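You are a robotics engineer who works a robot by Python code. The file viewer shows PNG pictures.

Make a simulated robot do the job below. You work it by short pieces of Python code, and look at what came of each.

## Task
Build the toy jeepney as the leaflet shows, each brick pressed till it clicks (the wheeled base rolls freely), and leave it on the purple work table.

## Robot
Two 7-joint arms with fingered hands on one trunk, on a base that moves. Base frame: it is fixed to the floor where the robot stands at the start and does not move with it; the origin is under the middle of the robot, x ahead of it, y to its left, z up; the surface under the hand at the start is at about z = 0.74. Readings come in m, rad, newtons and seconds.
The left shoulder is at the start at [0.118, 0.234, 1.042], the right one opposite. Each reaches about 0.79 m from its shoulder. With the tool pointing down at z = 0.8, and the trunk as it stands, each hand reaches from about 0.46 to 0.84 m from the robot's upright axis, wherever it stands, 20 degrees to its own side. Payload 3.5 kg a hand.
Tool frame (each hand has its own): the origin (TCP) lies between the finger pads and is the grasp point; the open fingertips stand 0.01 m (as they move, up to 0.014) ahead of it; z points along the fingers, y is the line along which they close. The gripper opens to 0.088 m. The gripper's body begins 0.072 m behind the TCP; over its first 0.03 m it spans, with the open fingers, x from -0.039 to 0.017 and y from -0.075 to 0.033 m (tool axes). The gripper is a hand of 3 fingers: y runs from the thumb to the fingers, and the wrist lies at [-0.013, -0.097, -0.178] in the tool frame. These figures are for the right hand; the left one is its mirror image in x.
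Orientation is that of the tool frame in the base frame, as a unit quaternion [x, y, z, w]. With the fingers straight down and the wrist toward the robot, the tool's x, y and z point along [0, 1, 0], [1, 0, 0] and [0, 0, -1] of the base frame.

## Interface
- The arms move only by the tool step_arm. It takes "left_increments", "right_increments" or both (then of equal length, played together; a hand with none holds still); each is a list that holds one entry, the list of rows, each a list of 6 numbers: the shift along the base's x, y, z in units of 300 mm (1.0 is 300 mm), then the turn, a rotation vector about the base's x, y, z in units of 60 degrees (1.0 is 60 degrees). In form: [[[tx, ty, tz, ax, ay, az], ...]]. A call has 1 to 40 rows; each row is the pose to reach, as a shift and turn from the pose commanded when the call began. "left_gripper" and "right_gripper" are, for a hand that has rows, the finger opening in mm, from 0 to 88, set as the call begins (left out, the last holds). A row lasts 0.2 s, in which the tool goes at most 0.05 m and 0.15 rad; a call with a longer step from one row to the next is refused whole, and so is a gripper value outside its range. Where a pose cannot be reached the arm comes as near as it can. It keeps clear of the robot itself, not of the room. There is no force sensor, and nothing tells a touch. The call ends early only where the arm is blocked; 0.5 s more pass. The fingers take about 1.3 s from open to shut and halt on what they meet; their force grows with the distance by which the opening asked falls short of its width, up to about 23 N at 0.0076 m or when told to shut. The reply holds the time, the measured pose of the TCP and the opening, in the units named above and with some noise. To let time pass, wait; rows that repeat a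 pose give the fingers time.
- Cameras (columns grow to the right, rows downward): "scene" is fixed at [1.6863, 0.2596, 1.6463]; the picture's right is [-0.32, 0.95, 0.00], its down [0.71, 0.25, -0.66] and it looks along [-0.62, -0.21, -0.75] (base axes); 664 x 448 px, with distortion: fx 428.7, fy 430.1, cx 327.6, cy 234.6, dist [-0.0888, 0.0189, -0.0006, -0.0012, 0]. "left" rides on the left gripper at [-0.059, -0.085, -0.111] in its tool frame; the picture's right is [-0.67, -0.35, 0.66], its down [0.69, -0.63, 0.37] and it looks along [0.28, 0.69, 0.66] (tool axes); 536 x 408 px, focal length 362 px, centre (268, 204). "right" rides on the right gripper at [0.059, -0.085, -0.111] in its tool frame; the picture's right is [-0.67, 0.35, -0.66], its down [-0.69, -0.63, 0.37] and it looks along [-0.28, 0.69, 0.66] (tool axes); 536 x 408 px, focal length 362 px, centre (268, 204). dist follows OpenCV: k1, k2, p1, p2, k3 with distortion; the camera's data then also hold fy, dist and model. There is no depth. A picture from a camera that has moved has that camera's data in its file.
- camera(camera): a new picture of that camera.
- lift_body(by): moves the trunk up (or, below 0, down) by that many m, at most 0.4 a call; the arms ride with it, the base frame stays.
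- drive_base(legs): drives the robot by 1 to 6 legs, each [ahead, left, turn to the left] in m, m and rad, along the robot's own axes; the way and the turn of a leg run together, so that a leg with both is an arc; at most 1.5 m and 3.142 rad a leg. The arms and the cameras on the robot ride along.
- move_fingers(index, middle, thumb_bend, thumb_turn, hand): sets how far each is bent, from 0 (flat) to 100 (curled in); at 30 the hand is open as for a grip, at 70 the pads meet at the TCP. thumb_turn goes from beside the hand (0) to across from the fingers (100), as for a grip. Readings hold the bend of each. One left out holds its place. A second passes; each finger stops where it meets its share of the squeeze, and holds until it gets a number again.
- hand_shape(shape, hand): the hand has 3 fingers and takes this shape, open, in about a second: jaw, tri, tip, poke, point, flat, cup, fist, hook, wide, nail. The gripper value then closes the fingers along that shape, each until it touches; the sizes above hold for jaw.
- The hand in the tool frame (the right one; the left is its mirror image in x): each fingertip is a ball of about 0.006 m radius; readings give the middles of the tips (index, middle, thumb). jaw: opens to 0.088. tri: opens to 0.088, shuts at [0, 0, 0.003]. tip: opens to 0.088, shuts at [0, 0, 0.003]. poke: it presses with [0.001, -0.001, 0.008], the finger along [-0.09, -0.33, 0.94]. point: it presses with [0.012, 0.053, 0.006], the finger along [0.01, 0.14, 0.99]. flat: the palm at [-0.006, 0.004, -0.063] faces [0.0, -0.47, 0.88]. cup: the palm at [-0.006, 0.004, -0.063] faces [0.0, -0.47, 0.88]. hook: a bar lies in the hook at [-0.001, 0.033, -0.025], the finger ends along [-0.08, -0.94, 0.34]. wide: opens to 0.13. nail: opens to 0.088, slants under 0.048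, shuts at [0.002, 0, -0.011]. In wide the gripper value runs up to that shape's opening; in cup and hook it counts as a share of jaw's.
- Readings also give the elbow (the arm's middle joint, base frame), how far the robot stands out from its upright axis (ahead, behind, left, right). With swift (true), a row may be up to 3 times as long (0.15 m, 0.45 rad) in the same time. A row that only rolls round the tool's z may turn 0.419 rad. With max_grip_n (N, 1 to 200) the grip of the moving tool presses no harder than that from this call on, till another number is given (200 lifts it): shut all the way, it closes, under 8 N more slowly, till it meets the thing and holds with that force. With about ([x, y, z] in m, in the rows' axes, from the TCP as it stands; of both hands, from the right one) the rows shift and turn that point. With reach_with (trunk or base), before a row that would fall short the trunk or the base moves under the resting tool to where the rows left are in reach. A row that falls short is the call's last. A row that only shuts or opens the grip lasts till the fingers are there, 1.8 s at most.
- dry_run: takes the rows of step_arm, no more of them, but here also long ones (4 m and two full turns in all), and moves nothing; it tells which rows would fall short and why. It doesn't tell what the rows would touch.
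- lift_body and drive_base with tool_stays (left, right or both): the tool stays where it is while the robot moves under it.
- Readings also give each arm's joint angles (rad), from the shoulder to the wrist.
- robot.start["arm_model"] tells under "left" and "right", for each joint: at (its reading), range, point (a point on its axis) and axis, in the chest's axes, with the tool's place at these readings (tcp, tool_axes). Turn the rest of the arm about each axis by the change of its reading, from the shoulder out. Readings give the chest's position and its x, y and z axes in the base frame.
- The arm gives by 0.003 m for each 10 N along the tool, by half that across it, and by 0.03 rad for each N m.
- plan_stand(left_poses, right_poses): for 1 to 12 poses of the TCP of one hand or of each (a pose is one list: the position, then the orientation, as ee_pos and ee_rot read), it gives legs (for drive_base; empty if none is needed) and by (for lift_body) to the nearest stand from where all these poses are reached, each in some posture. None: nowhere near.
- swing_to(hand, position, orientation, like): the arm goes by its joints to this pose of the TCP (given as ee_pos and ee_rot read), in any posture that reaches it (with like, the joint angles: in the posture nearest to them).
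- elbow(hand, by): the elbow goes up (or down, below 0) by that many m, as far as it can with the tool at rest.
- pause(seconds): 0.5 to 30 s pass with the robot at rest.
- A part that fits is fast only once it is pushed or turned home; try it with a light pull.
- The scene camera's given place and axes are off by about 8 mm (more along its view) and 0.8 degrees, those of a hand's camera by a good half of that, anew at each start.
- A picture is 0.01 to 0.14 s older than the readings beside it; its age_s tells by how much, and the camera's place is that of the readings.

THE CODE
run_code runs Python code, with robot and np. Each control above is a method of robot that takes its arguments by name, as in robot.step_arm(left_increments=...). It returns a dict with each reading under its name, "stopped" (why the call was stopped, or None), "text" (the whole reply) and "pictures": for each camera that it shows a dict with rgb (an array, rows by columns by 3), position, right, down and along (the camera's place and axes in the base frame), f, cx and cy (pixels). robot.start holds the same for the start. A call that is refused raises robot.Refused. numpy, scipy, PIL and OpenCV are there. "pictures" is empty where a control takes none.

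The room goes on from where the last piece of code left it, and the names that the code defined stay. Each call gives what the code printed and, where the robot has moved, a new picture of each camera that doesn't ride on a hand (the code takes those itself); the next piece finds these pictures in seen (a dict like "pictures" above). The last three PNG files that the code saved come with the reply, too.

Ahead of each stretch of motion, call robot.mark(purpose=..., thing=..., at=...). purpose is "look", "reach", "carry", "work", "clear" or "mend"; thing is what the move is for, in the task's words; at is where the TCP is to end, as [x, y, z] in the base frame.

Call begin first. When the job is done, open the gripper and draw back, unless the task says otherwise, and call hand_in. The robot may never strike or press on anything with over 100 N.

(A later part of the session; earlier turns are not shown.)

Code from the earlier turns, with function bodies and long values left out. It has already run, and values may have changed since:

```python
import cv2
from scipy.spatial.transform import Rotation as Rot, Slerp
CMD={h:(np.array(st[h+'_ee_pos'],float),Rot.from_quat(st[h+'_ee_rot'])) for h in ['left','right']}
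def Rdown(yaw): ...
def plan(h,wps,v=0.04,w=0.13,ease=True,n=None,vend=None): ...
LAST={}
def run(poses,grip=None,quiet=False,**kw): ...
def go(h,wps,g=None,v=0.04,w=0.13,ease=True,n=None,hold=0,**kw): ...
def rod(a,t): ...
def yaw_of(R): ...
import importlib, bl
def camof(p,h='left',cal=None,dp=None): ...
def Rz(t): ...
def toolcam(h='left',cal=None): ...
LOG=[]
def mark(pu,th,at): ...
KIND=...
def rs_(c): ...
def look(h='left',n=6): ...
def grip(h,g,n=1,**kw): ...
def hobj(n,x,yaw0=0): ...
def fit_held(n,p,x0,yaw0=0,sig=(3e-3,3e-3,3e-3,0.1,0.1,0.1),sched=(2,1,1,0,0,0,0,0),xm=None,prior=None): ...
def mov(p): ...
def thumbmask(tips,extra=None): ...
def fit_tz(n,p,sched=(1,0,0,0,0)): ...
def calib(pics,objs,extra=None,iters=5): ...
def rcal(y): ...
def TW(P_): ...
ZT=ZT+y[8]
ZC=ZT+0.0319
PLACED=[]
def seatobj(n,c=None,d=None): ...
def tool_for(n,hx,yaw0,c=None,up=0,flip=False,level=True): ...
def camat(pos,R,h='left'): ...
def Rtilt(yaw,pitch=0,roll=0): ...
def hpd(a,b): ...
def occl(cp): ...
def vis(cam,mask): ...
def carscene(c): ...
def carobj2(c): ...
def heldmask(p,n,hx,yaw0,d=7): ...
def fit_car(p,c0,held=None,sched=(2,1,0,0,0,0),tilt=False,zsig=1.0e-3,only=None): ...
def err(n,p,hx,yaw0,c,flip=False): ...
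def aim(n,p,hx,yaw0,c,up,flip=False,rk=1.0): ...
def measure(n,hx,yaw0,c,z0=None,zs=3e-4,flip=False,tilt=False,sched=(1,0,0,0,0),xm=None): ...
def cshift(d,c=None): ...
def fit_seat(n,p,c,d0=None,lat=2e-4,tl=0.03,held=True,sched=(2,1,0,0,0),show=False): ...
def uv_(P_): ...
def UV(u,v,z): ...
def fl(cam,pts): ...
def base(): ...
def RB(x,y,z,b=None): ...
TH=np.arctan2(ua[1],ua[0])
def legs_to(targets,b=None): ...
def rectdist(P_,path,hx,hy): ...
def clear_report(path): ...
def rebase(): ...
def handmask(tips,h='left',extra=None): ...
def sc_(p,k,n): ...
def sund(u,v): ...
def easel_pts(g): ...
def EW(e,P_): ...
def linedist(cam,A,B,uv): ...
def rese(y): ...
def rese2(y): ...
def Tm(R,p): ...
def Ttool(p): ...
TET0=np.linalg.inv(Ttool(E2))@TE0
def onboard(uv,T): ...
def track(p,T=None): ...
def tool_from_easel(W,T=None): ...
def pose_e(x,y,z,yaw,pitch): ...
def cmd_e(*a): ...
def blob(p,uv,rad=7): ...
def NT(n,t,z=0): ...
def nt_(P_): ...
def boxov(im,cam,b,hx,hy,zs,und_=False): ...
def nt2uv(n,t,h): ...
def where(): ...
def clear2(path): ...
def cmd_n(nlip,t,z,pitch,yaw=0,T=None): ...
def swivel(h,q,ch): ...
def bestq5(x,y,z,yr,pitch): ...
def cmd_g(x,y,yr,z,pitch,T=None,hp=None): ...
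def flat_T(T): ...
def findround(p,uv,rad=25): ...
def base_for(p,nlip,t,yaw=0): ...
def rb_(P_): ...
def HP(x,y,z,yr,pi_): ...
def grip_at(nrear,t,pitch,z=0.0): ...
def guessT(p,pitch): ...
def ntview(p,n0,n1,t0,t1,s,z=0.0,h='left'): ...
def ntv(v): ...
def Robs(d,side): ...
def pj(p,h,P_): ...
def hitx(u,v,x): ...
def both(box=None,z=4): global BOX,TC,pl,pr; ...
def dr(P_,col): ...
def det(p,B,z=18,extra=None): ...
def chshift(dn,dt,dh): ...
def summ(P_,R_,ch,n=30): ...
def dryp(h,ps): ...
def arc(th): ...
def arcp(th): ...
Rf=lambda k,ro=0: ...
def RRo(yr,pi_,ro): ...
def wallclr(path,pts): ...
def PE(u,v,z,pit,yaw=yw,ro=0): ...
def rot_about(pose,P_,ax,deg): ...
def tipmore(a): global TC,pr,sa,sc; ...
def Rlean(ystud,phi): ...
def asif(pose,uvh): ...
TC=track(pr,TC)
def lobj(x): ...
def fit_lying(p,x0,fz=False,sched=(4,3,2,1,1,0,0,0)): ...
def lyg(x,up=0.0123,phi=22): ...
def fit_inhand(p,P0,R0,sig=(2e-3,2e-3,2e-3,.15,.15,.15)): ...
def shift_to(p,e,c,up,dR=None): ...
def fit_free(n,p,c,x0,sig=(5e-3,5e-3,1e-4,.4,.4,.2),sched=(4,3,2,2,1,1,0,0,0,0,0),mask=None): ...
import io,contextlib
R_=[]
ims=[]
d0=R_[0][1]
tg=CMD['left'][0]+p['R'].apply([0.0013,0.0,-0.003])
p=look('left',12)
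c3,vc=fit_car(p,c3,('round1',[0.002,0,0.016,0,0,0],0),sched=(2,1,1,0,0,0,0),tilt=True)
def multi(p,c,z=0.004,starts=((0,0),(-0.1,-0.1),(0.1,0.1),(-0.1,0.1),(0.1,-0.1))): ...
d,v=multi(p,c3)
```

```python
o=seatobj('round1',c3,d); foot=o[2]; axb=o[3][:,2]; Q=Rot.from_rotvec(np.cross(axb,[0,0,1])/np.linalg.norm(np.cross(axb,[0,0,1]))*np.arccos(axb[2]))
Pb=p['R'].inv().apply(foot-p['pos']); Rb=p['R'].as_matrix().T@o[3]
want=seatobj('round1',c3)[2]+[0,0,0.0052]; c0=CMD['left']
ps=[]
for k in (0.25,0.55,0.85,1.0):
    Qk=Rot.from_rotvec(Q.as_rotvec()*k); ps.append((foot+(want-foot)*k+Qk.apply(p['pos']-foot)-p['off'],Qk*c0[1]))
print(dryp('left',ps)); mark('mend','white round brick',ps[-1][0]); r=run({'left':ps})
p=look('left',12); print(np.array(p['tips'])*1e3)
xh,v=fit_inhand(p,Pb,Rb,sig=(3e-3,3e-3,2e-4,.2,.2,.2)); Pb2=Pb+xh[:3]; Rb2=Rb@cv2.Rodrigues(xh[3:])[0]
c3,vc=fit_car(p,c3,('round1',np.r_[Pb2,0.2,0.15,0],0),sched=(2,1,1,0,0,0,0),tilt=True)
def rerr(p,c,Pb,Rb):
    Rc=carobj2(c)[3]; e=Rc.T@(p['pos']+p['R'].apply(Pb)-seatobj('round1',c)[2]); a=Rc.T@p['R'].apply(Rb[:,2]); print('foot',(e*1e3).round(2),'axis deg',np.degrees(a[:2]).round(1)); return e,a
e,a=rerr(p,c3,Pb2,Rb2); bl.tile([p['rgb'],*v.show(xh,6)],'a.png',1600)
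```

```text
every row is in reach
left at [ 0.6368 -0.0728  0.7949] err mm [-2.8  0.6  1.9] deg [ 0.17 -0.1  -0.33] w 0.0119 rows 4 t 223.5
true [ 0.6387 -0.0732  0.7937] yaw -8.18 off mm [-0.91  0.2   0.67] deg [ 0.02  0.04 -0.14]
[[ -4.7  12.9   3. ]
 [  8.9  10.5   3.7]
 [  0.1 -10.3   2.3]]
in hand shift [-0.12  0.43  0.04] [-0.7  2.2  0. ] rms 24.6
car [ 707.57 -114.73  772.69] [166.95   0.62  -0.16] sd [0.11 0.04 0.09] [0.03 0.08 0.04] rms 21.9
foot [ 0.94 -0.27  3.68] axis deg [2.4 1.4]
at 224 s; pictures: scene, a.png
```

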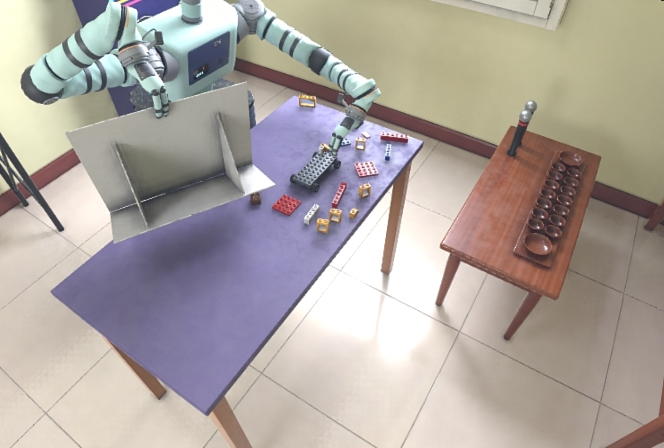

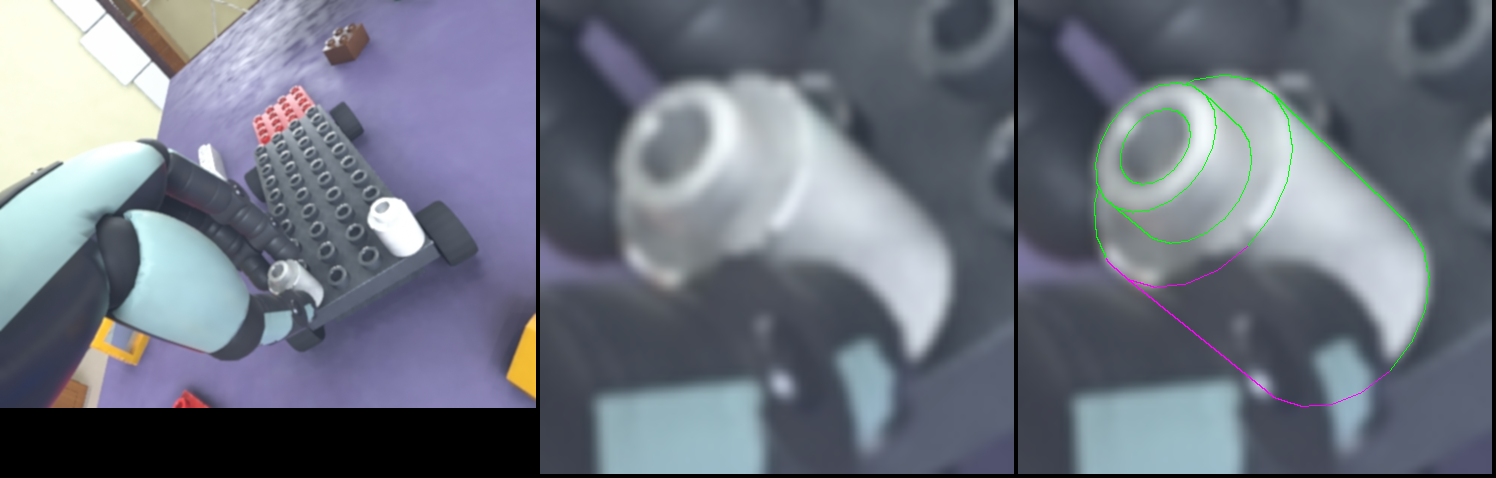

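```python
c0=CMD['left']; Rc=Rz(c3[3]); t1=c0[0]+Rc@np.array([-0.0006,0.0005,0.0]); t2=t1+[0,0,-0.0042]
mark('work','white round brick',t2); r=run({'left':[(t1,c0[1]),(t1*0.6+t2*0.4,c0[1]),(t1*0.25+t2*0.75,c0[1]),(t2,c0[1])]},max_grip_n=5)
def rlook():
    global p,c3,Pb2,Rb2,e,a,v,xh
    p=look('left',12); print(LAST['r']['left_grip_width'],(np.array(p['tips'])*1e3).tolist())
    xh,v=fit_inhand(p,Pb2,Rb2,sig=(3e-3,3e-3,1.5e-3,.2,.2,.2)); Pb2=Pb2+xh[:3]; Rb2=Rb2@cv2.Rodrigues(xh[3:])[0]; im=v.show(np.zeros(6)+xh,6)
    c3,vc=fit_car(p,c3,('round1',np.r_[Pb2,0.2,0.15,0],0),sched=(2,1,1,0,0,0,0),tilt=True); e,a=rerr(p,c3,Pb2,Rb2)
    d,v2=fit_seat('round1',p,c3,d0=np.array([0,0,max(e[2],0),0,0,0])); bl.tile([p['rgb'],im[1],v2.show(d,6)[1]],'a.png',1600)
rlook()
```

```text
left at [ 0.638  -0.0742  0.79  ] err mm [-2.  -0.2  1.2] deg [ 0.17 -0.1  -0.33] w 0.0128 rows 4 t 224.8
true [ 0.6403 -0.0738  0.7901] yaw -8.21 off mm [0.29 0.24 1.23] deg [ 0.    0.01 -0.17]
0.0128 [[-5.4, 11.799999999999999, 2.1], [8.9, 10.5, 3.7], [-1.2, -11.700000000000001, 2.1]]
in hand shift [ 0.21  3.49 -1.41] [-3.4 12.3  0. ] rms 24.6
car [ 708.78 -115.    771.04] [167.13   1.12   0.16] sd [0.16 0.06 0.13] [0.05 0.12 0.08] rms 38.7
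foot [-2.78 -0.96  4.33] axis deg [14.3  5.2]
seat fit round1 [ 0.01 -0.07  3.55] deg [ 0.1 -0.3  0. ] rms 37.1
at 225 s; pictures: scene, a.png
```

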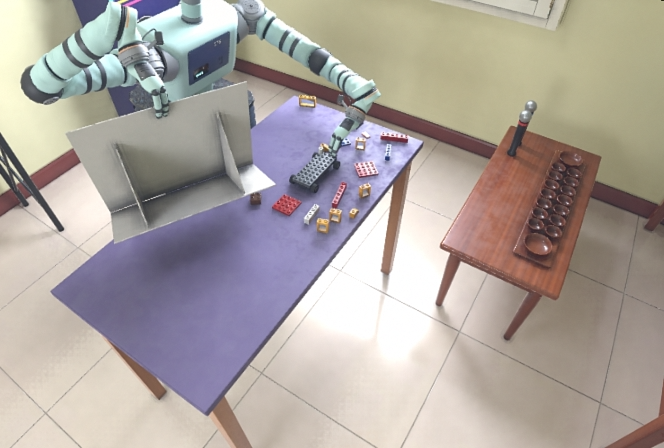

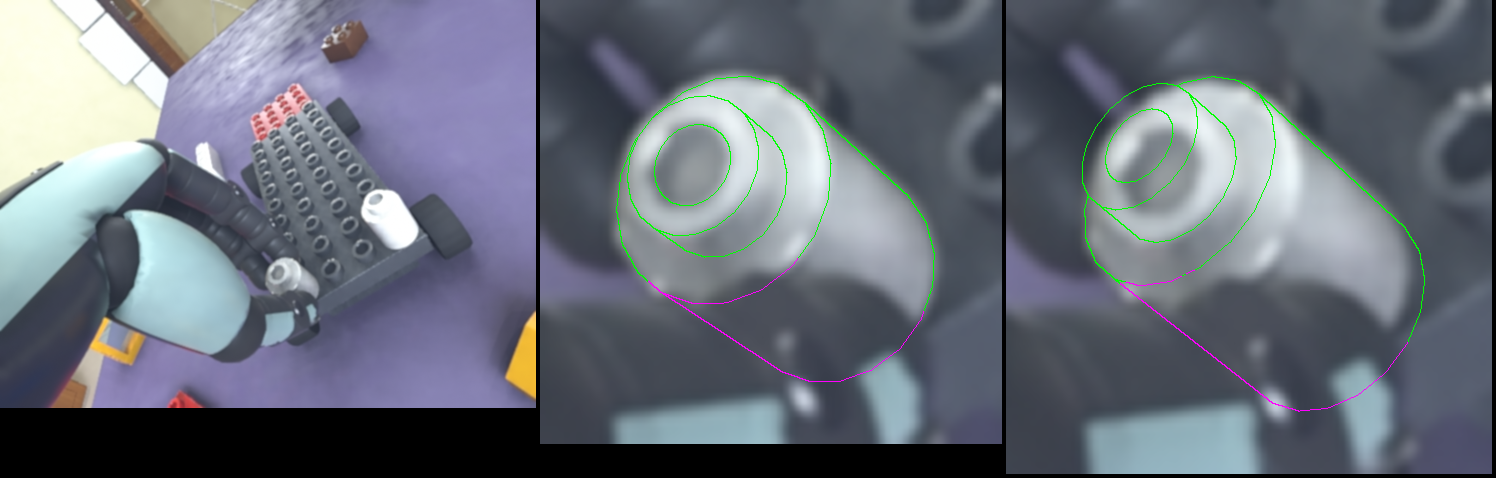

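```python
cprev=c3.copy(); best=None
for dx in (0,-0.003,-0.006):
    c0_=np.array(cprev); c0_[:2]+=Rz(c0_[3])[:2,0]*dx
    c4,vc=fit_car(p,c0_,('round1',np.r_[Pb2,0.0,0.15,0],0),sched=(4,3,2,1,1,0,0,0,0),tilt=True)
    if best is None or vc.rms<best[1].rms: best=(c4,vc)
c3,vc=best; e,a=rerr(p,c3,Pb2,Rb2)
bl.tile([*vc.show(c3,3)],'a.png',1700)
src=open('bl.py').read(); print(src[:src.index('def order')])
```

```text
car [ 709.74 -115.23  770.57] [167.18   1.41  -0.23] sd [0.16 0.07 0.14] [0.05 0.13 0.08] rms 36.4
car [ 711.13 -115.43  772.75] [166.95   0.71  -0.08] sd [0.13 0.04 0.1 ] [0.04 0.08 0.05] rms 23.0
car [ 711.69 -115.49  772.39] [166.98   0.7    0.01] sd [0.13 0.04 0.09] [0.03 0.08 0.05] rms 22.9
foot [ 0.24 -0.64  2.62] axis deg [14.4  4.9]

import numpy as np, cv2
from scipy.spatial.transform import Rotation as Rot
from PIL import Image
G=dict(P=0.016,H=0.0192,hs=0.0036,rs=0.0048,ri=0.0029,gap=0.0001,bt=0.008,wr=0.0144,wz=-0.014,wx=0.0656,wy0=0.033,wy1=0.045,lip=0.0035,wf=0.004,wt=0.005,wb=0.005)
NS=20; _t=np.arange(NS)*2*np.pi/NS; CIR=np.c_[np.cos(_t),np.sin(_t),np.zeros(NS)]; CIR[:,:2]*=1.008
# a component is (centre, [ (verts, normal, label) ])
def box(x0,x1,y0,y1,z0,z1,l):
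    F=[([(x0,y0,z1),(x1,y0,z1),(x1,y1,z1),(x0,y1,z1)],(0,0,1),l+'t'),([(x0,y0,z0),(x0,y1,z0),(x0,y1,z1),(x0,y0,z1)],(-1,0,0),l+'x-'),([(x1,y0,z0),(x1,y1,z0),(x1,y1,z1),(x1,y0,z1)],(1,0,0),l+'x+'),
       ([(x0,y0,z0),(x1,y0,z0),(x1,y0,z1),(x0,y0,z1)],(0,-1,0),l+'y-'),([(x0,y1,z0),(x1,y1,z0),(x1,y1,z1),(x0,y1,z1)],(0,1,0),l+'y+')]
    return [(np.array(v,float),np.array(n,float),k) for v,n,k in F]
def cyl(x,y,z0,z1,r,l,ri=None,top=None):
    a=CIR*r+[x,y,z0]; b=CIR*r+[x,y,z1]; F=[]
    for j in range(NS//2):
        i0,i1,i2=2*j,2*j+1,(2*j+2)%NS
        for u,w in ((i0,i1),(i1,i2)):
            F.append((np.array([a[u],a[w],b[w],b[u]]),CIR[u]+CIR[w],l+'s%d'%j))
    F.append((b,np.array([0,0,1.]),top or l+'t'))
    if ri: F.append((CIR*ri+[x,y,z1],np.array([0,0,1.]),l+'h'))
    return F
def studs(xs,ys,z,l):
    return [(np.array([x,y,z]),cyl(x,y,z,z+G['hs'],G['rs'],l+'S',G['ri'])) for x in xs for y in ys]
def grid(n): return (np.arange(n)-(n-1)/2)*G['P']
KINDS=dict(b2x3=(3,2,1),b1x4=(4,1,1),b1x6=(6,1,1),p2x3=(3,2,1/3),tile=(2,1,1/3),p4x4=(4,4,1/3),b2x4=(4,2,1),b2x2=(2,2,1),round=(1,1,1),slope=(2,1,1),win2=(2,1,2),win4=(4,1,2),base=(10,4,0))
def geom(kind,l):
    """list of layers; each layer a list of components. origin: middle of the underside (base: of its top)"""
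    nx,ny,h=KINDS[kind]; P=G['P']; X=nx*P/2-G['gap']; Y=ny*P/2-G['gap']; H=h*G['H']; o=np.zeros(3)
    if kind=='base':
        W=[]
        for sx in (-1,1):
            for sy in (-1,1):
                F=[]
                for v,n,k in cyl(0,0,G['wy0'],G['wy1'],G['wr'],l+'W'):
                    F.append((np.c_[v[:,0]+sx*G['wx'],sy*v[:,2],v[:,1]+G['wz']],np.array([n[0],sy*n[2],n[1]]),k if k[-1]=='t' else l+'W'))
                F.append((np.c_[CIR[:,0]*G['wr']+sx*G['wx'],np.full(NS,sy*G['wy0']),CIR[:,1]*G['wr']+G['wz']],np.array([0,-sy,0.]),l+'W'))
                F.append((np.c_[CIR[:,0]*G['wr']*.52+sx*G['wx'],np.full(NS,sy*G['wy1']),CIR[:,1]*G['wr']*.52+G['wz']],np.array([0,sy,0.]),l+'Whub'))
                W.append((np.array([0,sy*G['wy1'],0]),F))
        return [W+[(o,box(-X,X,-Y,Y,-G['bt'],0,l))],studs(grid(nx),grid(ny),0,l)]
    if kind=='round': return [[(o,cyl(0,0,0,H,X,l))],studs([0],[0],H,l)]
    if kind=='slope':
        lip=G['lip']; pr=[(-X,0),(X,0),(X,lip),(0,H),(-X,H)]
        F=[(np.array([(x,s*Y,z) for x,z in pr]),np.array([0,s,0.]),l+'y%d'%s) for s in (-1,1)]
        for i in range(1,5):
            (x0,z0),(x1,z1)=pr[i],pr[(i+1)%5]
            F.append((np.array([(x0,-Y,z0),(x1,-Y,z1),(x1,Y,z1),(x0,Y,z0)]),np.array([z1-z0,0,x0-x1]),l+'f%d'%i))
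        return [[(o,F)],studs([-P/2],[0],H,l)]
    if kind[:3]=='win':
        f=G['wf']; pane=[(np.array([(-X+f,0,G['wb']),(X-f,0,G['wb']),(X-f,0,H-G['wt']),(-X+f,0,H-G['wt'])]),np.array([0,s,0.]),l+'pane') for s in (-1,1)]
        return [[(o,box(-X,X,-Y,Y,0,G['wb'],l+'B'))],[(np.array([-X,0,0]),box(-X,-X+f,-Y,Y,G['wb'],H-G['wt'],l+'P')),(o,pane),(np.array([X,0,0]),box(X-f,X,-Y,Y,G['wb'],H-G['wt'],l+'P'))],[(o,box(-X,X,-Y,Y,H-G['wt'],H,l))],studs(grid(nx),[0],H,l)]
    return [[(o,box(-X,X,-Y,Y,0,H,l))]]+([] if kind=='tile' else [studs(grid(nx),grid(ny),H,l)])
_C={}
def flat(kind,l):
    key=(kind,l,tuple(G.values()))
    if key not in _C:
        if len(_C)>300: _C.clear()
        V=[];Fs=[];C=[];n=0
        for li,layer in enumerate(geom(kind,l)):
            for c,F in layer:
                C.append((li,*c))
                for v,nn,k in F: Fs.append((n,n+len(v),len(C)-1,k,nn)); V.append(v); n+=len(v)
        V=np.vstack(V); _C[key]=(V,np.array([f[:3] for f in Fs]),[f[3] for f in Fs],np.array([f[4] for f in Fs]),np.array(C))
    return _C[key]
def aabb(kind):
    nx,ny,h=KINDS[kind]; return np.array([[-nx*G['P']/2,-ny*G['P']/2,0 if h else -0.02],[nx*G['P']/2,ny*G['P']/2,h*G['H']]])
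at 225 s; pictures: a.png
```

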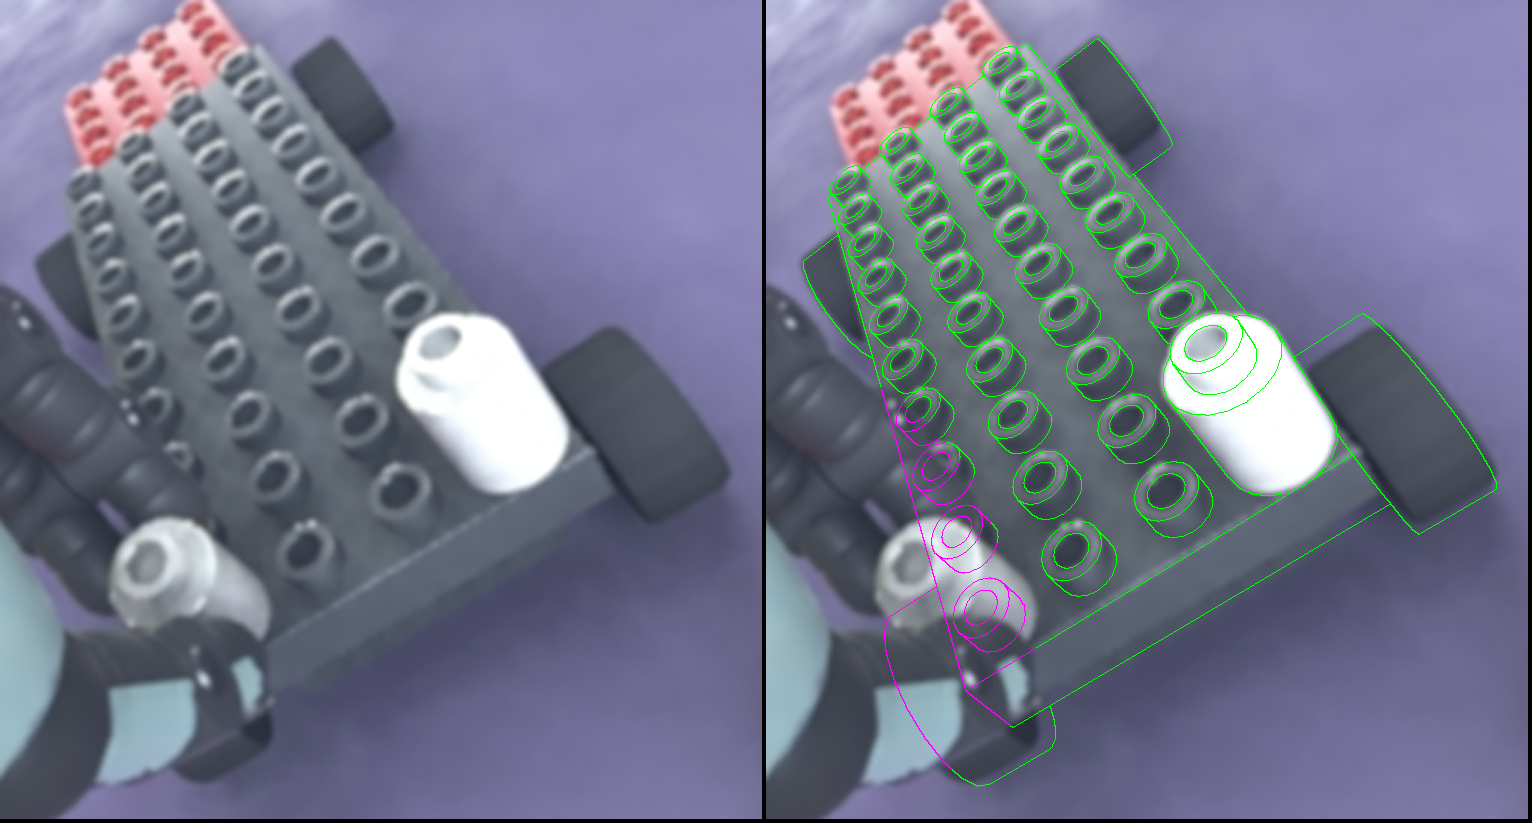

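```python
def relevel(up,de=(0,0)):
    foot=p['pos']+p['R'].apply(Pb2); axb=p['R'].apply(Rb2[:,2]); w=np.cross(axb,[0,0,1]); Q=Rot.from_rotvec(w/np.linalg.norm(w)*np.arccos(axb[2]))
    want=foot+Rz(c3[3])@np.array([de[0],de[1],up]); c0=CMD['left']; ps=[]
    for k in (0.25,0.55,0.85,1.0):
        Qk=Rot.from_rotvec(Q.as_rotvec()*k); ps.append((foot+(want-foot)*k+Qk.apply(p['pos']-foot)-p['off'],Qk*c0[1]))
    return ps
ps=relevel(0.001,(-0.0001,0.0004)); print(dryp('left',ps),(Rdown(yaw_of(ps[-1][1])).inv()*ps[-1][1]).as_rotvec(degrees=True))
mark('mend','white round brick',ps[-1][0]); r=run({'left':ps})
def rlook():
    global p,c3,Pb2,Rb2,e,a,v,xh
    p=look('left',12); print(LAST['r']['left_grip_width'],(np.array(p['tips'])*1e3).round(1).tolist())
    xh,v=fit_inhand(p,Pb2,Rb2,sig=(3e-3,3e-3,1.0e-3,.2,.2,.2)); im=v.show(xh,6); Pb2=Pb2+xh[:3]; Rb2=Rb2@cv2.Rodrigues(xh[3:])[0]; print('in tool',Pb2*1e3,Rb2[:,2])
    c3,vc=fit_car(p,c3,('round1',np.r_[Pb2,0.0,0.15,0],0),sched=(4,3,2,1,1,0,0,0,0),tilt=True); e,a=rerr(p,c3,Pb2,Rb2)
    d,v2=fit_seat('round1',p,c3,d0=np.array([0,0,max(e[2],0),0,0,0])); bl.tile([p['rgb'],im[1],v2.show(d,6)[1]],'a.png',1600)
rlook()
```

```text
every row is in reach [  3.2971 -12.8761  -0.3722]
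left at [ 0.6424 -0.0727  0.7921] err mm [-1.9  1.5  1.1] deg [ 0.01 -0.23 -0.35] w 0.0111 rows 4 t 226.2
true [ 0.6438 -0.0739  0.7912] yaw -8.02 off mm [-0.47  0.35  0.15] deg [ 0.03 -0.21 -0.19]
0.0111 [[-4.3, 12.7, 3.1], [8.9, 10.5, 3.7], [-0.4, -10.9, 2.7]]
in hand shift [ 0.4   0.06 -0.04] [-0.4 -1.   0. ] rms 30.8
in tool [ 2.8122  3.5031 16.1985] [-0.2323 -0.0413 -0.9718]
car [ 711.97 -115.27  771.53] [167.06   0.42   0.11] sd [0.09 0.03 0.1 ] [0.03 0.08 0.05] rms 15.9
foot [ 1.01 -0.46  3.35] axis deg [-0.9  1. ]
seat fit round1 [ 0.07 -0.18  2.58] deg [0.4 0.4 0. ] rms 30.9
at 226 s; pictures: scene, a.png
```

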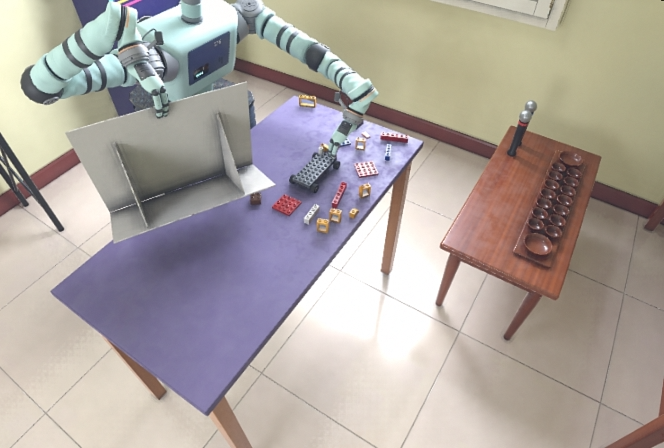

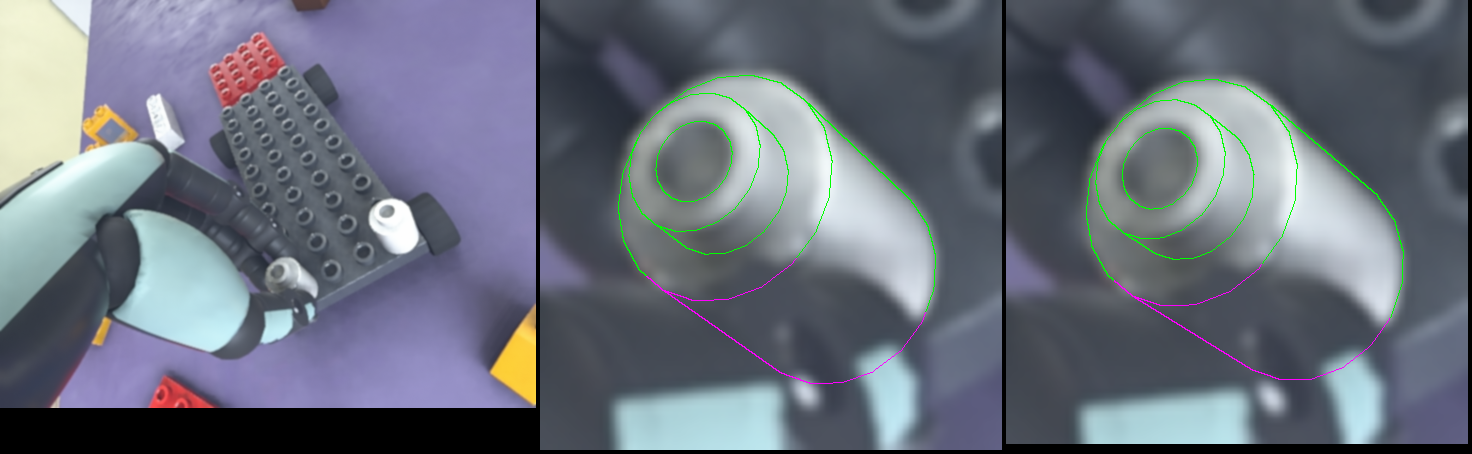

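```python
print(bl.G)
for i in (15,16,17,18,19):
    q=LOG[i]; print(i,q['pos'].round(4),'hx',(np.array(q['hx'][:3])*1e3).round(2),np.degrees(q['hx'][3:]).round(1),'e',(q['e']*1e3).round(2),'car',(q['car'][:3]*1e3).round(1),np.degrees(q['car'][3:]).round(2))
# size-based depth of the seated round2 as seen now, against its known seat
for q,c in ((p,c3),):
    d,v=fit_free('round2',q,c,[0,0,0,0,0,0],sig=(8e-3,8e-3,8e-3,.01,.01,.1),sched=(0,)*8,mask=handmask(q['tips']))
d,v=fit_free('round1',p,c3,[0.001,-0.0005,0.0033,0,0,0],sig=(8e-3,8e-3,8e-3,.1,.1,.1),sched=(0,)*10)
q=LOG[18]; d,v=fit_free('round2',q,q['car'],[0,0,0,0,0,0],sig=(8e-3,8e-3,8e-3,.05,.05,.1),sched=(0,)*10)
q=LOG[18]; d,v=fit_free('round2',q,q['car'],[0,0,0,0,0,0],sig=(8e-3,8e-3,1e-4,.05,.05,.1),sched=(0,)*6)
q=LOG[20]; c20,_=fit_car(q,LOG[19]['car'],sched=(3,2,1,0,0,0)); d,v=fit_free('round2',q,c20,[0,0,0,0,0,0],sig=(8e-3,8e-3,1e-4,.05,.05,.1),sched=(0,)*6,mask=handmask(q['tips']))
```

```text
{'P': 0.016, 'H': 0.0192, 'hs': 0.0045, 'rs': 0.00475, 'ri': 0.00275, 'gap': 0.0001, 'bt': 0.0128, 'wr': 0.0158, 'wz': -0.0196, 'wx': 0.0624, 'wy0': 0.0332, 'wy1': 0.0455, 'lip': 0.0068, 'wf': 0.005, 'wt': 0.008, 'wb': 0.006}
15 [ 0.6301 -0.1224  0.7925] hx [ 1.99  1.2  15.85] [ 0.8 -1.3  0. ] e [-0.52  0.73  5.82] car [ 706.7 -115.4  770.9] [167.69   0.     0.  ]
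16 [ 0.6289 -0.1224  0.7896] hx [ 3.18  1.92 16.28] [1.9 2.3 0. ] e [-0.98  1.67  1.28] car [ 706.4 -115.7  772.2] [167.44  -0.65  -0.15]
17 [ 0.6278 -0.1203  0.7855] hx [ 2.75  2.06 15.47] [0.8 0.5 0. ] e [0.39 0.58 0.55] car [ 705.9 -114.8  770.2] [167.52  -0.61   0.34]
18 [ 0.6276 -0.1224  0.7844] hx [ 3.21  1.66 14.87] [1.  4.4 0. ] e [0.36 0.86 0.56] car [ 706.2 -116.3  772.7] [167.64   0.14   3.02]
19 [ 0.6296 -0.1214  0.79  ] hx [ 2.28  1.74 16.4 ] [ 0.9 -1.5  0. ] e [-1.1   1.5  -1.43] car [ 706.2 -114.9  773.1] [167.12  -0.54  -1.77]
[-0.4   0.07 -0.22] [0.1 0.8 0. ] rms 15.4 sd [0.09 0.04 0.17]
[ 1.01 -0.41  3.48] [-0.9 -0.6  0. ] rms 30.6 sd [0.62 0.23 0.99]
[-0.03  1.65 -0.56] [-0.   0.8  0. ] rms 26.3 sd [0.18 0.36 0.5 ]
[ 0.16  1.22 -0.01] [0. 1. 0.] rms 26.2 sd [0.1  0.15 0.1 ]
car [ 707.04 -115.61  772.18] [167.35   0.     0.  ] sd [0.08 0.14 0.23] [0.07 0.   0.  ] rms 21.7
[-0.37  0.53 -0.01] [1.2 0.6 0. ] rms 26.9 sd [0.11 0.18 0.1 ]
at 226 s; pictures: none, as the robot has not moved
```

```python
ray=Pb2-toolcam('left')[0]; ray/=np.linalg.norm(ray); rc=carobj2(c3)[3].T@p['R'].apply(ray); print(rc)
Pb2=Pb2+ray*(0.00445-e[2])/rc[2]; e,a=rerr(p,c3,Pb2,Rb2); print(Pb2)
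c0=CMD['left']; Rc=Rz(c3[3]); t1=c0[0]+[0,0,0.002]; t2=t1+Rc@np.array([-e[0]-0.0004,-e[1],0])
mark('mend','white round brick',t2); r=run({'left':[(t1,c0[1]),(t2,c0[1])]})
def rlook(zs=1e-4,seat=False):
    global p,c3,Pb2,Rb2,e,a,v,xh
    p=look('left',12); print(LAST['r']['left_grip_width'],(np.array(p['tips'])*1e3).round(1).tolist())
    xh,v=fit_inhand(p,Pb2,Rb2,sig=(3e-3,3e-3,zs,.2,.2,.2)); im=v.show(xh,6); Pb2=Pb2+xh[:3]; Rb2=Rb2@cv2.Rodrigues(xh[3:])[0]; print('in tool',Pb2*1e3,Rb2[:,2])
    c3,vc=fit_car(p,c3,('round1',np.r_[Pb2,0.0,0.15,0],0),sched=(3,2,1,1,0,0,0,0),tilt=True); e,a=rerr(p,c3,Pb2,Rb2); ims=[p['rgb'],im[1]]
    if seat: d,v2=fit_seat('round1',p,c3,d0=np.array([0,0,max(e[2],0),0,0,0])); ims.append(v2.show(d,6)[1])
    bl.tile(ims,'a.png',1600)
rlook()
```

```text
[-0.431  -0.2295 -0.8727]
foot [ 1.55 -0.17  4.45] axis deg [-0.9  1. ]
[0.0023 0.0029 0.0152]
left at [ 0.644  -0.0739  0.7937] err mm [-2.2  0.9  0.7] deg [ 0.19 -0.06 -0.22] w 0.0115 rows 2 t 227.1
true [ 0.6457 -0.0751  0.7925] yaw -7.90 off mm [-0.48 -0.3  -0.51] deg [-0.03 -0.12 -0.07]
0.0115 [[-5.4, 11.6, 2.6], [9.0, 10.8, 2.8], [0.5, -11.9, 2.1]]
in hand shift [ 0.03 -0.2   0.01] [-0.3  0.7  0. ] rms 32.2
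in tool [ 2.3831  2.6808 15.2179] [-0.2356 -0.0536 -0.9704]
car [ 711.69 -115.88  770.59] [167.15   0.44   0.08] sd [0.08 0.03 0.1 ] [0.03 0.08 0.05] rms 15.8
foot [-0.49 -0.11  6.69] axis deg [-0.3  1.2]
at 227 s; pictures: scene, a.png
```

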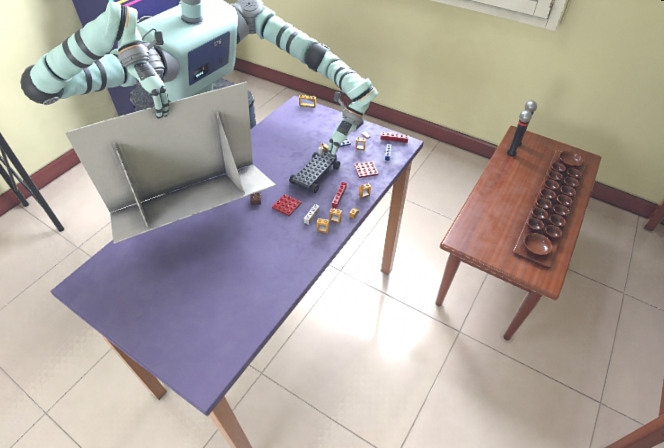

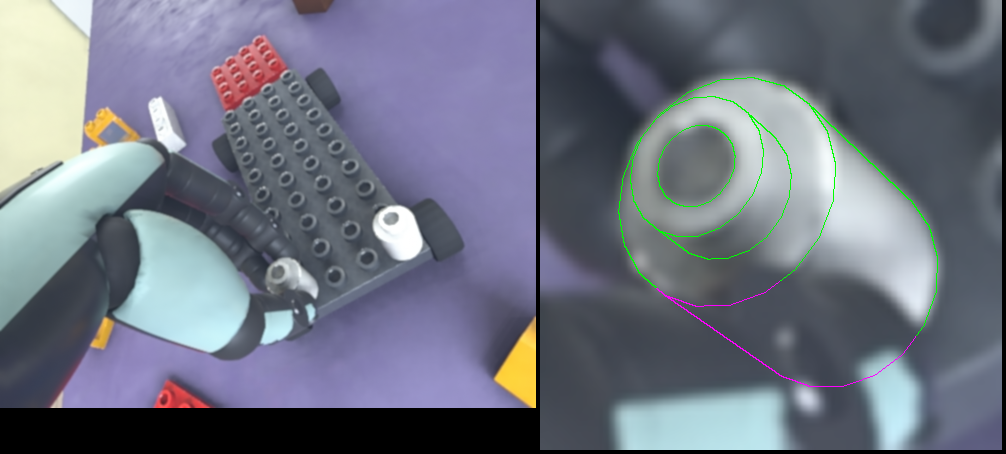

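```python
c0=CMD['left']; t2=c0[0]+Rz(c3[3])@np.array([0.0,0.0001,-0.0052])
mark('work','white round brick',t2); r=run({'left':[(c0[0]+(t2-c0[0])*k,c0[1]) for k in (0.35,0.6,0.82,1.0)]})
rlook(1e-3,True)
```

```text
left at [ 0.6447 -0.0738  0.7887] err mm [-1.4  1.1  0.9] deg [ 0.18 -0.22 -0.2 ] w 0.0117 rows 4 t 228.2
true [ 0.6471 -0.0749  0.7885] yaw -7.92 off mm [0.95 0.01 0.75] deg [ 0.03 -0.35 -0.09]
0.0117 [[-5.4, 11.6, 2.6], [9.0, 10.8, 2.8], [0.5, -11.9, 2.1]]
in hand shift [ 0.26  0.41 -0.08] [-0.3 -0.1  0. ] rms 34.5
in tool [ 2.6461  3.0913 15.1396] [-0.2402 -0.0522 -0.9693]
car [ 713.19 -115.98  771.35] [167.1    0.41   0.16] sd [0.08 0.03 0.09] [0.03 0.08 0.05] rms 16.5
foot [-0.75 -0.7   2.08] axis deg [-0.2  1.5]
seat fit round1 [ 0.   -0.13  3.5 ] deg [-0.9  0.3  0. ] rms 34.5
at 228 s; pictures: scene, a.png
```

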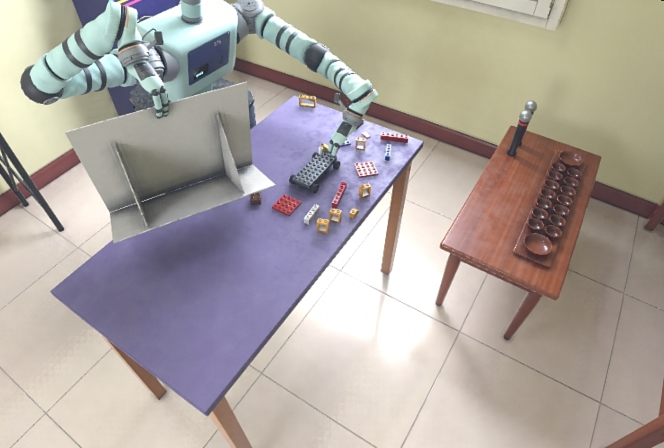

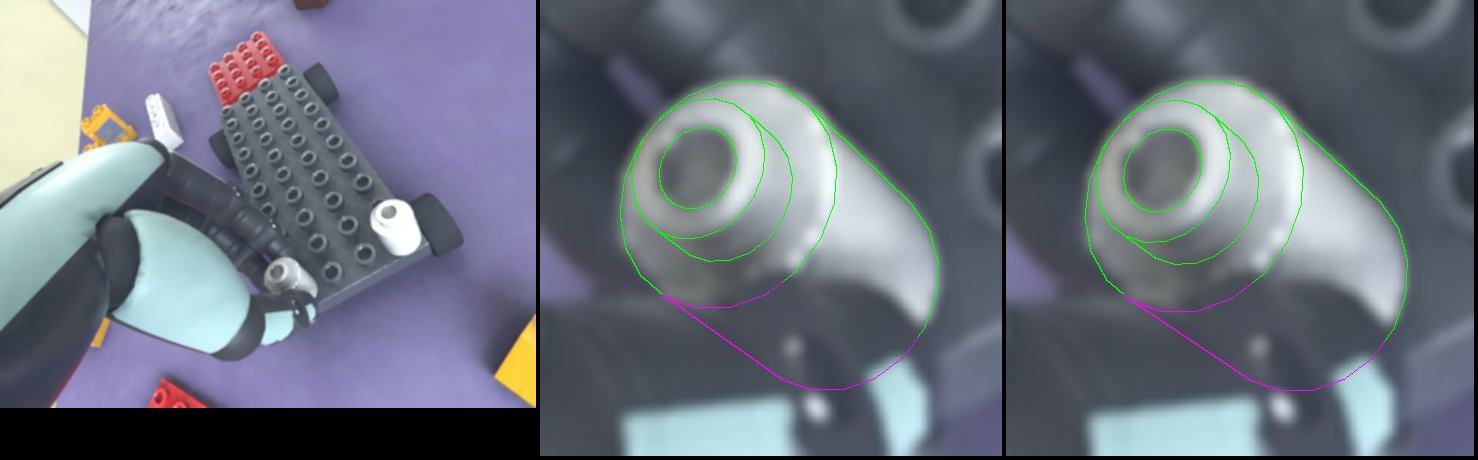

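```python
c0=CMD['left']; t2=c0[0]+Rz(c3[3])@np.array([0.0001,0.0003,-0.004])
mark('work','white round brick',t2); r=run({'left':[c0]+[(c0[0]+(t2-c0[0])*k,c0[1]) for k in (0.35,0.7,1.0)]},{'left':6.5},max_grip_n=7)
rlook(1e-3,True)
```

```text
left at [ 0.6456 -0.0739  0.7853] err mm [-0.4  1.3  1.5] deg [ 0.18 -0.22 -0.2 ] w 0.0104 rows 4 t 229.3
true [ 0.6458 -0.0743  0.7858] yaw -7.95 off mm [-0.2   0.84  2.  ] deg [ 0.03 -0.25 -0.12]
0.0104 [[-5.4, 11.6, 2.6], [9.0, 10.2, 1.4], [-0.2, -11.5, 3.0]]
in hand shift [0.19 0.55 0.11] [ 0.4 -0.1  0. ] rms 35.9
in tool [ 2.8352  3.6422 15.2458] [-0.2341 -0.0496 -0.971 ]
car [ 712.34 -115.63  771.53] [167.08   0.47   0.09] sd [0.08 0.03 0.09] [0.03 0.08 0.05] rms 17.2
foot [-0.74 -1.   -1.07] axis deg [-0.4  1.2]
seat fit round1 [ 0.05 -0.16  0.64] deg [-0.3  0.3  0. ] rms 35.5
at 229 s; pictures: scene, a.png
```

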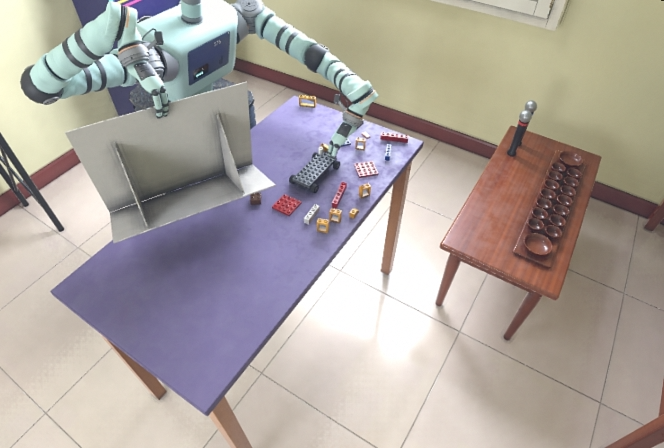

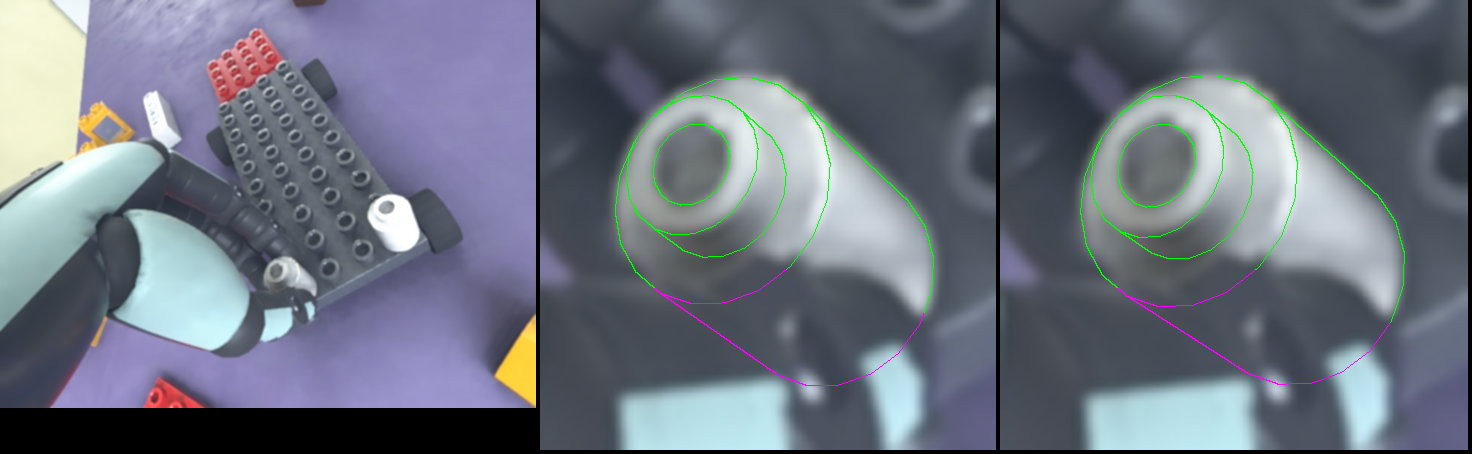

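```python
c0=CMD['left']; zz=lambda d:(c0[0]+[0,0,d],c0[1])
mark('work','white round brick',zz(0.007)[0]); r=run({'left':[zz(-0.0012),zz(-0.002),zz(-0.002),zz(0.002),zz(0.007)]})
rlook(1e-3,True)
```

```text
left at [ 0.6436 -0.075   0.7906] err mm [-2.4  0.2 -0.2] deg [ 0.18 -0.22 -0.2 ] w 0.0099 rows 5 t 230.9
true [ 0.6464 -0.0749  0.7912] yaw -8.01 off mm [0.43 0.33 0.35] deg [ 0.07 -0.2  -0.19]
0.0099 [[-5.4, 11.6, 2.6], [9.0, 10.2, 1.4], [-0.2, -11.5, 3.0]]
in hand shift [ 0.06 -0.4   0.02] [ 0.1 -1.8  0. ] rms 33.7
in tool [ 2.8966  3.2375 15.2656] [-0.2351 -0.0185 -0.9718]
car [ 712.61 -115.78  773.67] [167.09   0.08  -0.6 ] sd [0.14 0.06 0.17] [0.05 0.14 0.09] rms 30.7
foot [-0.74 -0.74  1.09] axis deg [-1.5  0.7]
seat fit round1 [ 0.02 -0.14  2.82] deg [-0.3 -0.3  0. ] rms 34.0
at 231 s; pictures: scene, a.png
```

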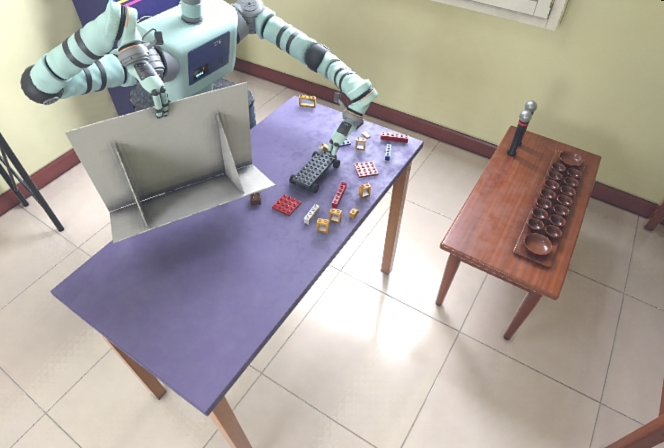

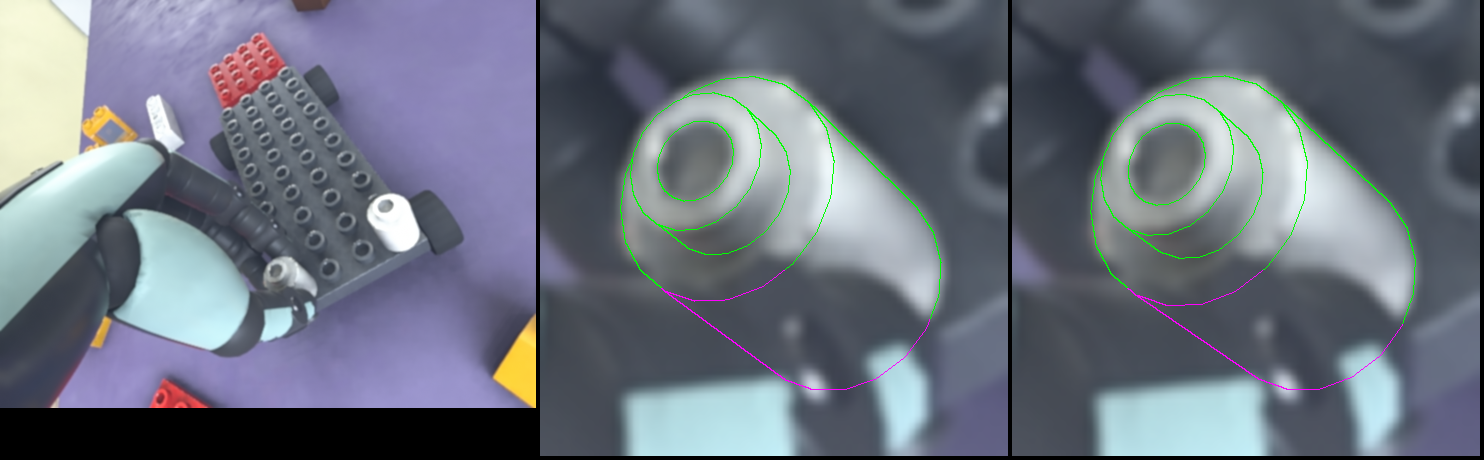

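```python
def fit_car2(p,x0,held=None,sched=(2,1,1,0,0,0,0,0),sig=(1,1,0.004,1,.1,.1),only=None):
    cam=camof(p); m=handmask(p['tips'],'left',p.get('xm'))
    if held: m&=heldmask(p,*held)
    v=bl.View(p['rgb'],lambda x:(cam,carscene(x)),m,1.1,only=only); x0=np.array(x0,float)
    o,sd=bl.solve([v],x0,[3e-4,3e-4,3e-4,0.005,0.005,0.005],(x0,np.array(sig)),sched)
    print('car',(o[:3]*1e3).round(2),np.degrees(o[3:]).round(2),'rms',round(v.rms,1)); return o,v
x0=c3.copy(); x0[2]=0.7742; x0[5]=np.radians(-2.2); x0[4]=0
c4,vc=fit_car2(p,x0,('round1',np.r_[Pb2,0.0,0.15,0],0)); e,a=rerr(p,c4,Pb2,Rb2); d,v2=fit_seat('round1',p,c4)
```

```text
car [ 712.82 -115.87  774.32] [167.27   0.46  -1.81] rms 18.3
foot [-0.6  -1.01 -0.91] axis deg [-0.3  1.1]
seat fit round1 [ 0.04 -0.23  0.68] deg [-0.3  0.8  0. ] rms 33.3
at 231 s; pictures: none, as the robot has not moved
```

```python
PLACED.append('round1'); CAR=np.r_[c3[:2],ZC,np.radians(167.1)]; CAR[:2]=[0.7124,-0.1156]
hd=np.degrees(base()[2]); pr=look('right',3); TC=track(pr,TC); TC=track(pr,TC); print({k:uv_(v).tolist() for k,v in pr['EP'].items()})
Tn=Tm(rod(np.array([1.,0,0]),np.radians(-3.0))@rod(np.array([0,0,1.]),np.radians(6))@rod(np.array([0,1.,0]),np.radians(2.5)),[0,0,0])@TET0; Tn[:3,3]=-Tn[:3,:3]@np.linalg.inv(TC)[:3,3]
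print(np.degrees(cv2.Rodrigues((Tn@np.linalg.inv(TET0))[:3,:3])[0].ravel()))
def PE2(u,v,z,pit,T): q=UV(u,v,z); return tool_from_easel(pose_e(q[0],q[1],z,TH,pit),T)
Rw=[PE2(0.70,-0.235,ZT+0.085,18,Tn),PE2(0.650,-0.235,ZT+0.04,18,Tn),PE2(0.6472,-0.235,ZT+0.002,17.5,Tn),PE2(0.6472,-0.235,ZT-0.001,12,Tn),PE2(0.6472,-0.235,ZT-0.001,6,Tn),PE2(0.6472,-0.235,ZT-0.001,1.0,Tn)]
psr=plan('right',Rw,v=0.035,w=0.08); print(len(psr),[rb_(w[0]).tolist() for w in Rw]); print(dryp('right',psr))
```

```text
true [ 0.9983 -0.3762  1.1012] yaw 55.53 off mm [ 0.67 -0.9   0.47] deg [ 0.12  0.   -0.13]
slip mm [-0.8 -2.2  1.9] deg [-3.4  0.5  7.4] med px 0.03 | yaw,pitch,roll [-41.7  18.6  -1.2] z {'bF': 0.8293, 'bN': 0.8208, 'lF': 0.8897, 'lN': 0.8812}
slip mm [-0.8 -2.2  1.9] deg [-3.4  0.5  7.4] med px 0.03 | yaw,pitch,roll [-41.7  18.6  -1.2] z {'bF': 0.8293, 'bN': 0.8208, 'lF': 0.8897, 'lN': 0.8812}
{'bF': [1.2262, -0.2696, 0.8293], 'bN': [0.8557, -0.0731, 0.8208], 'lF': [1.309, -0.1109, 0.8897], 'lN': [0.9385, 0.0857, 0.8812], 'tF': [1.2486, -0.2146, 1.1271], 'tN': [0.8781, -0.018, 1.1186]}
[-3.1277  2.6542  5.9323]
19 [[0.3668, -0.0459, 1.1021], [0.3651, 0.0041, 1.0571], [0.3674, 0.007, 1.0186], [0.3937, 0.0079, 1.0088], [0.4215, 0.0088, 0.9985], [0.4437, 0.0095, 0.9877]]
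right hand would fall short: row 12, 13, 14, 15 (row 12: the arm would meet the robot's body; short by 0.028 m and 0.0 rad; another posture of the arm reaches the last pose; with reach_with the robot looks for a place from which t
at 231 s; pictures: scene
```

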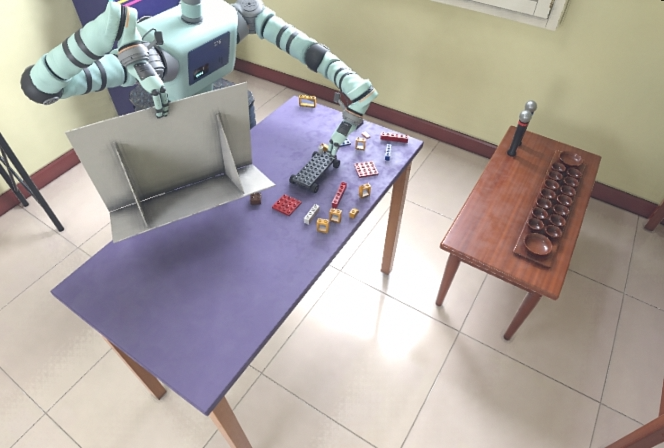

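```python
S3b=(0.46,-0.62,92); VS=-0.243
Rw=[PE2(0.6472,VS,ZT+0.085,18,Tn),PE2(0.6472,VS,ZT+0.04,18,Tn),PE2(0.6472,VS,ZT+0.002,17.5,Tn),PE2(0.6472,VS,ZT-0.001,12,Tn),PE2(0.6472,VS,ZT-0.001,6,Tn),PE2(0.6472,VS,ZT-0.001,1.0,Tn)]
Ra=[asif(w,S3b) for w in Rw]; print([rb_(w[0]).tolist() for w in Ra]); print(dryp('right',plan('right',Ra,v=0.035,w=0.08)))
c0=CMD['left']; Lw=[(c0[0]+[0,0,0.03],None),(RB(0.56,0.16,0.90),Rtilt(hd-85,0)),(RB(0.45,0.40,0.95),Rtilt(hd-80,0))]
print(dryp('left',plan('left',Lw,v=0.04)))
L,path=legs_to([S3b]); clear_report(path)
```

```text
[[0.426, -0.2013, 1.1021], [0.426, -0.2013, 1.0571], [0.4284, -0.2014, 1.0186], [0.4547, -0.2023, 1.0088], [0.4824, -0.2033, 0.9985], [0.5046, -0.2041, 0.9877]]
every row is in reach
every row is in reach
legs 0.053 top edge 0.074 vmin -0.62 umin 0.46
at 231 s; pictures: scene
```

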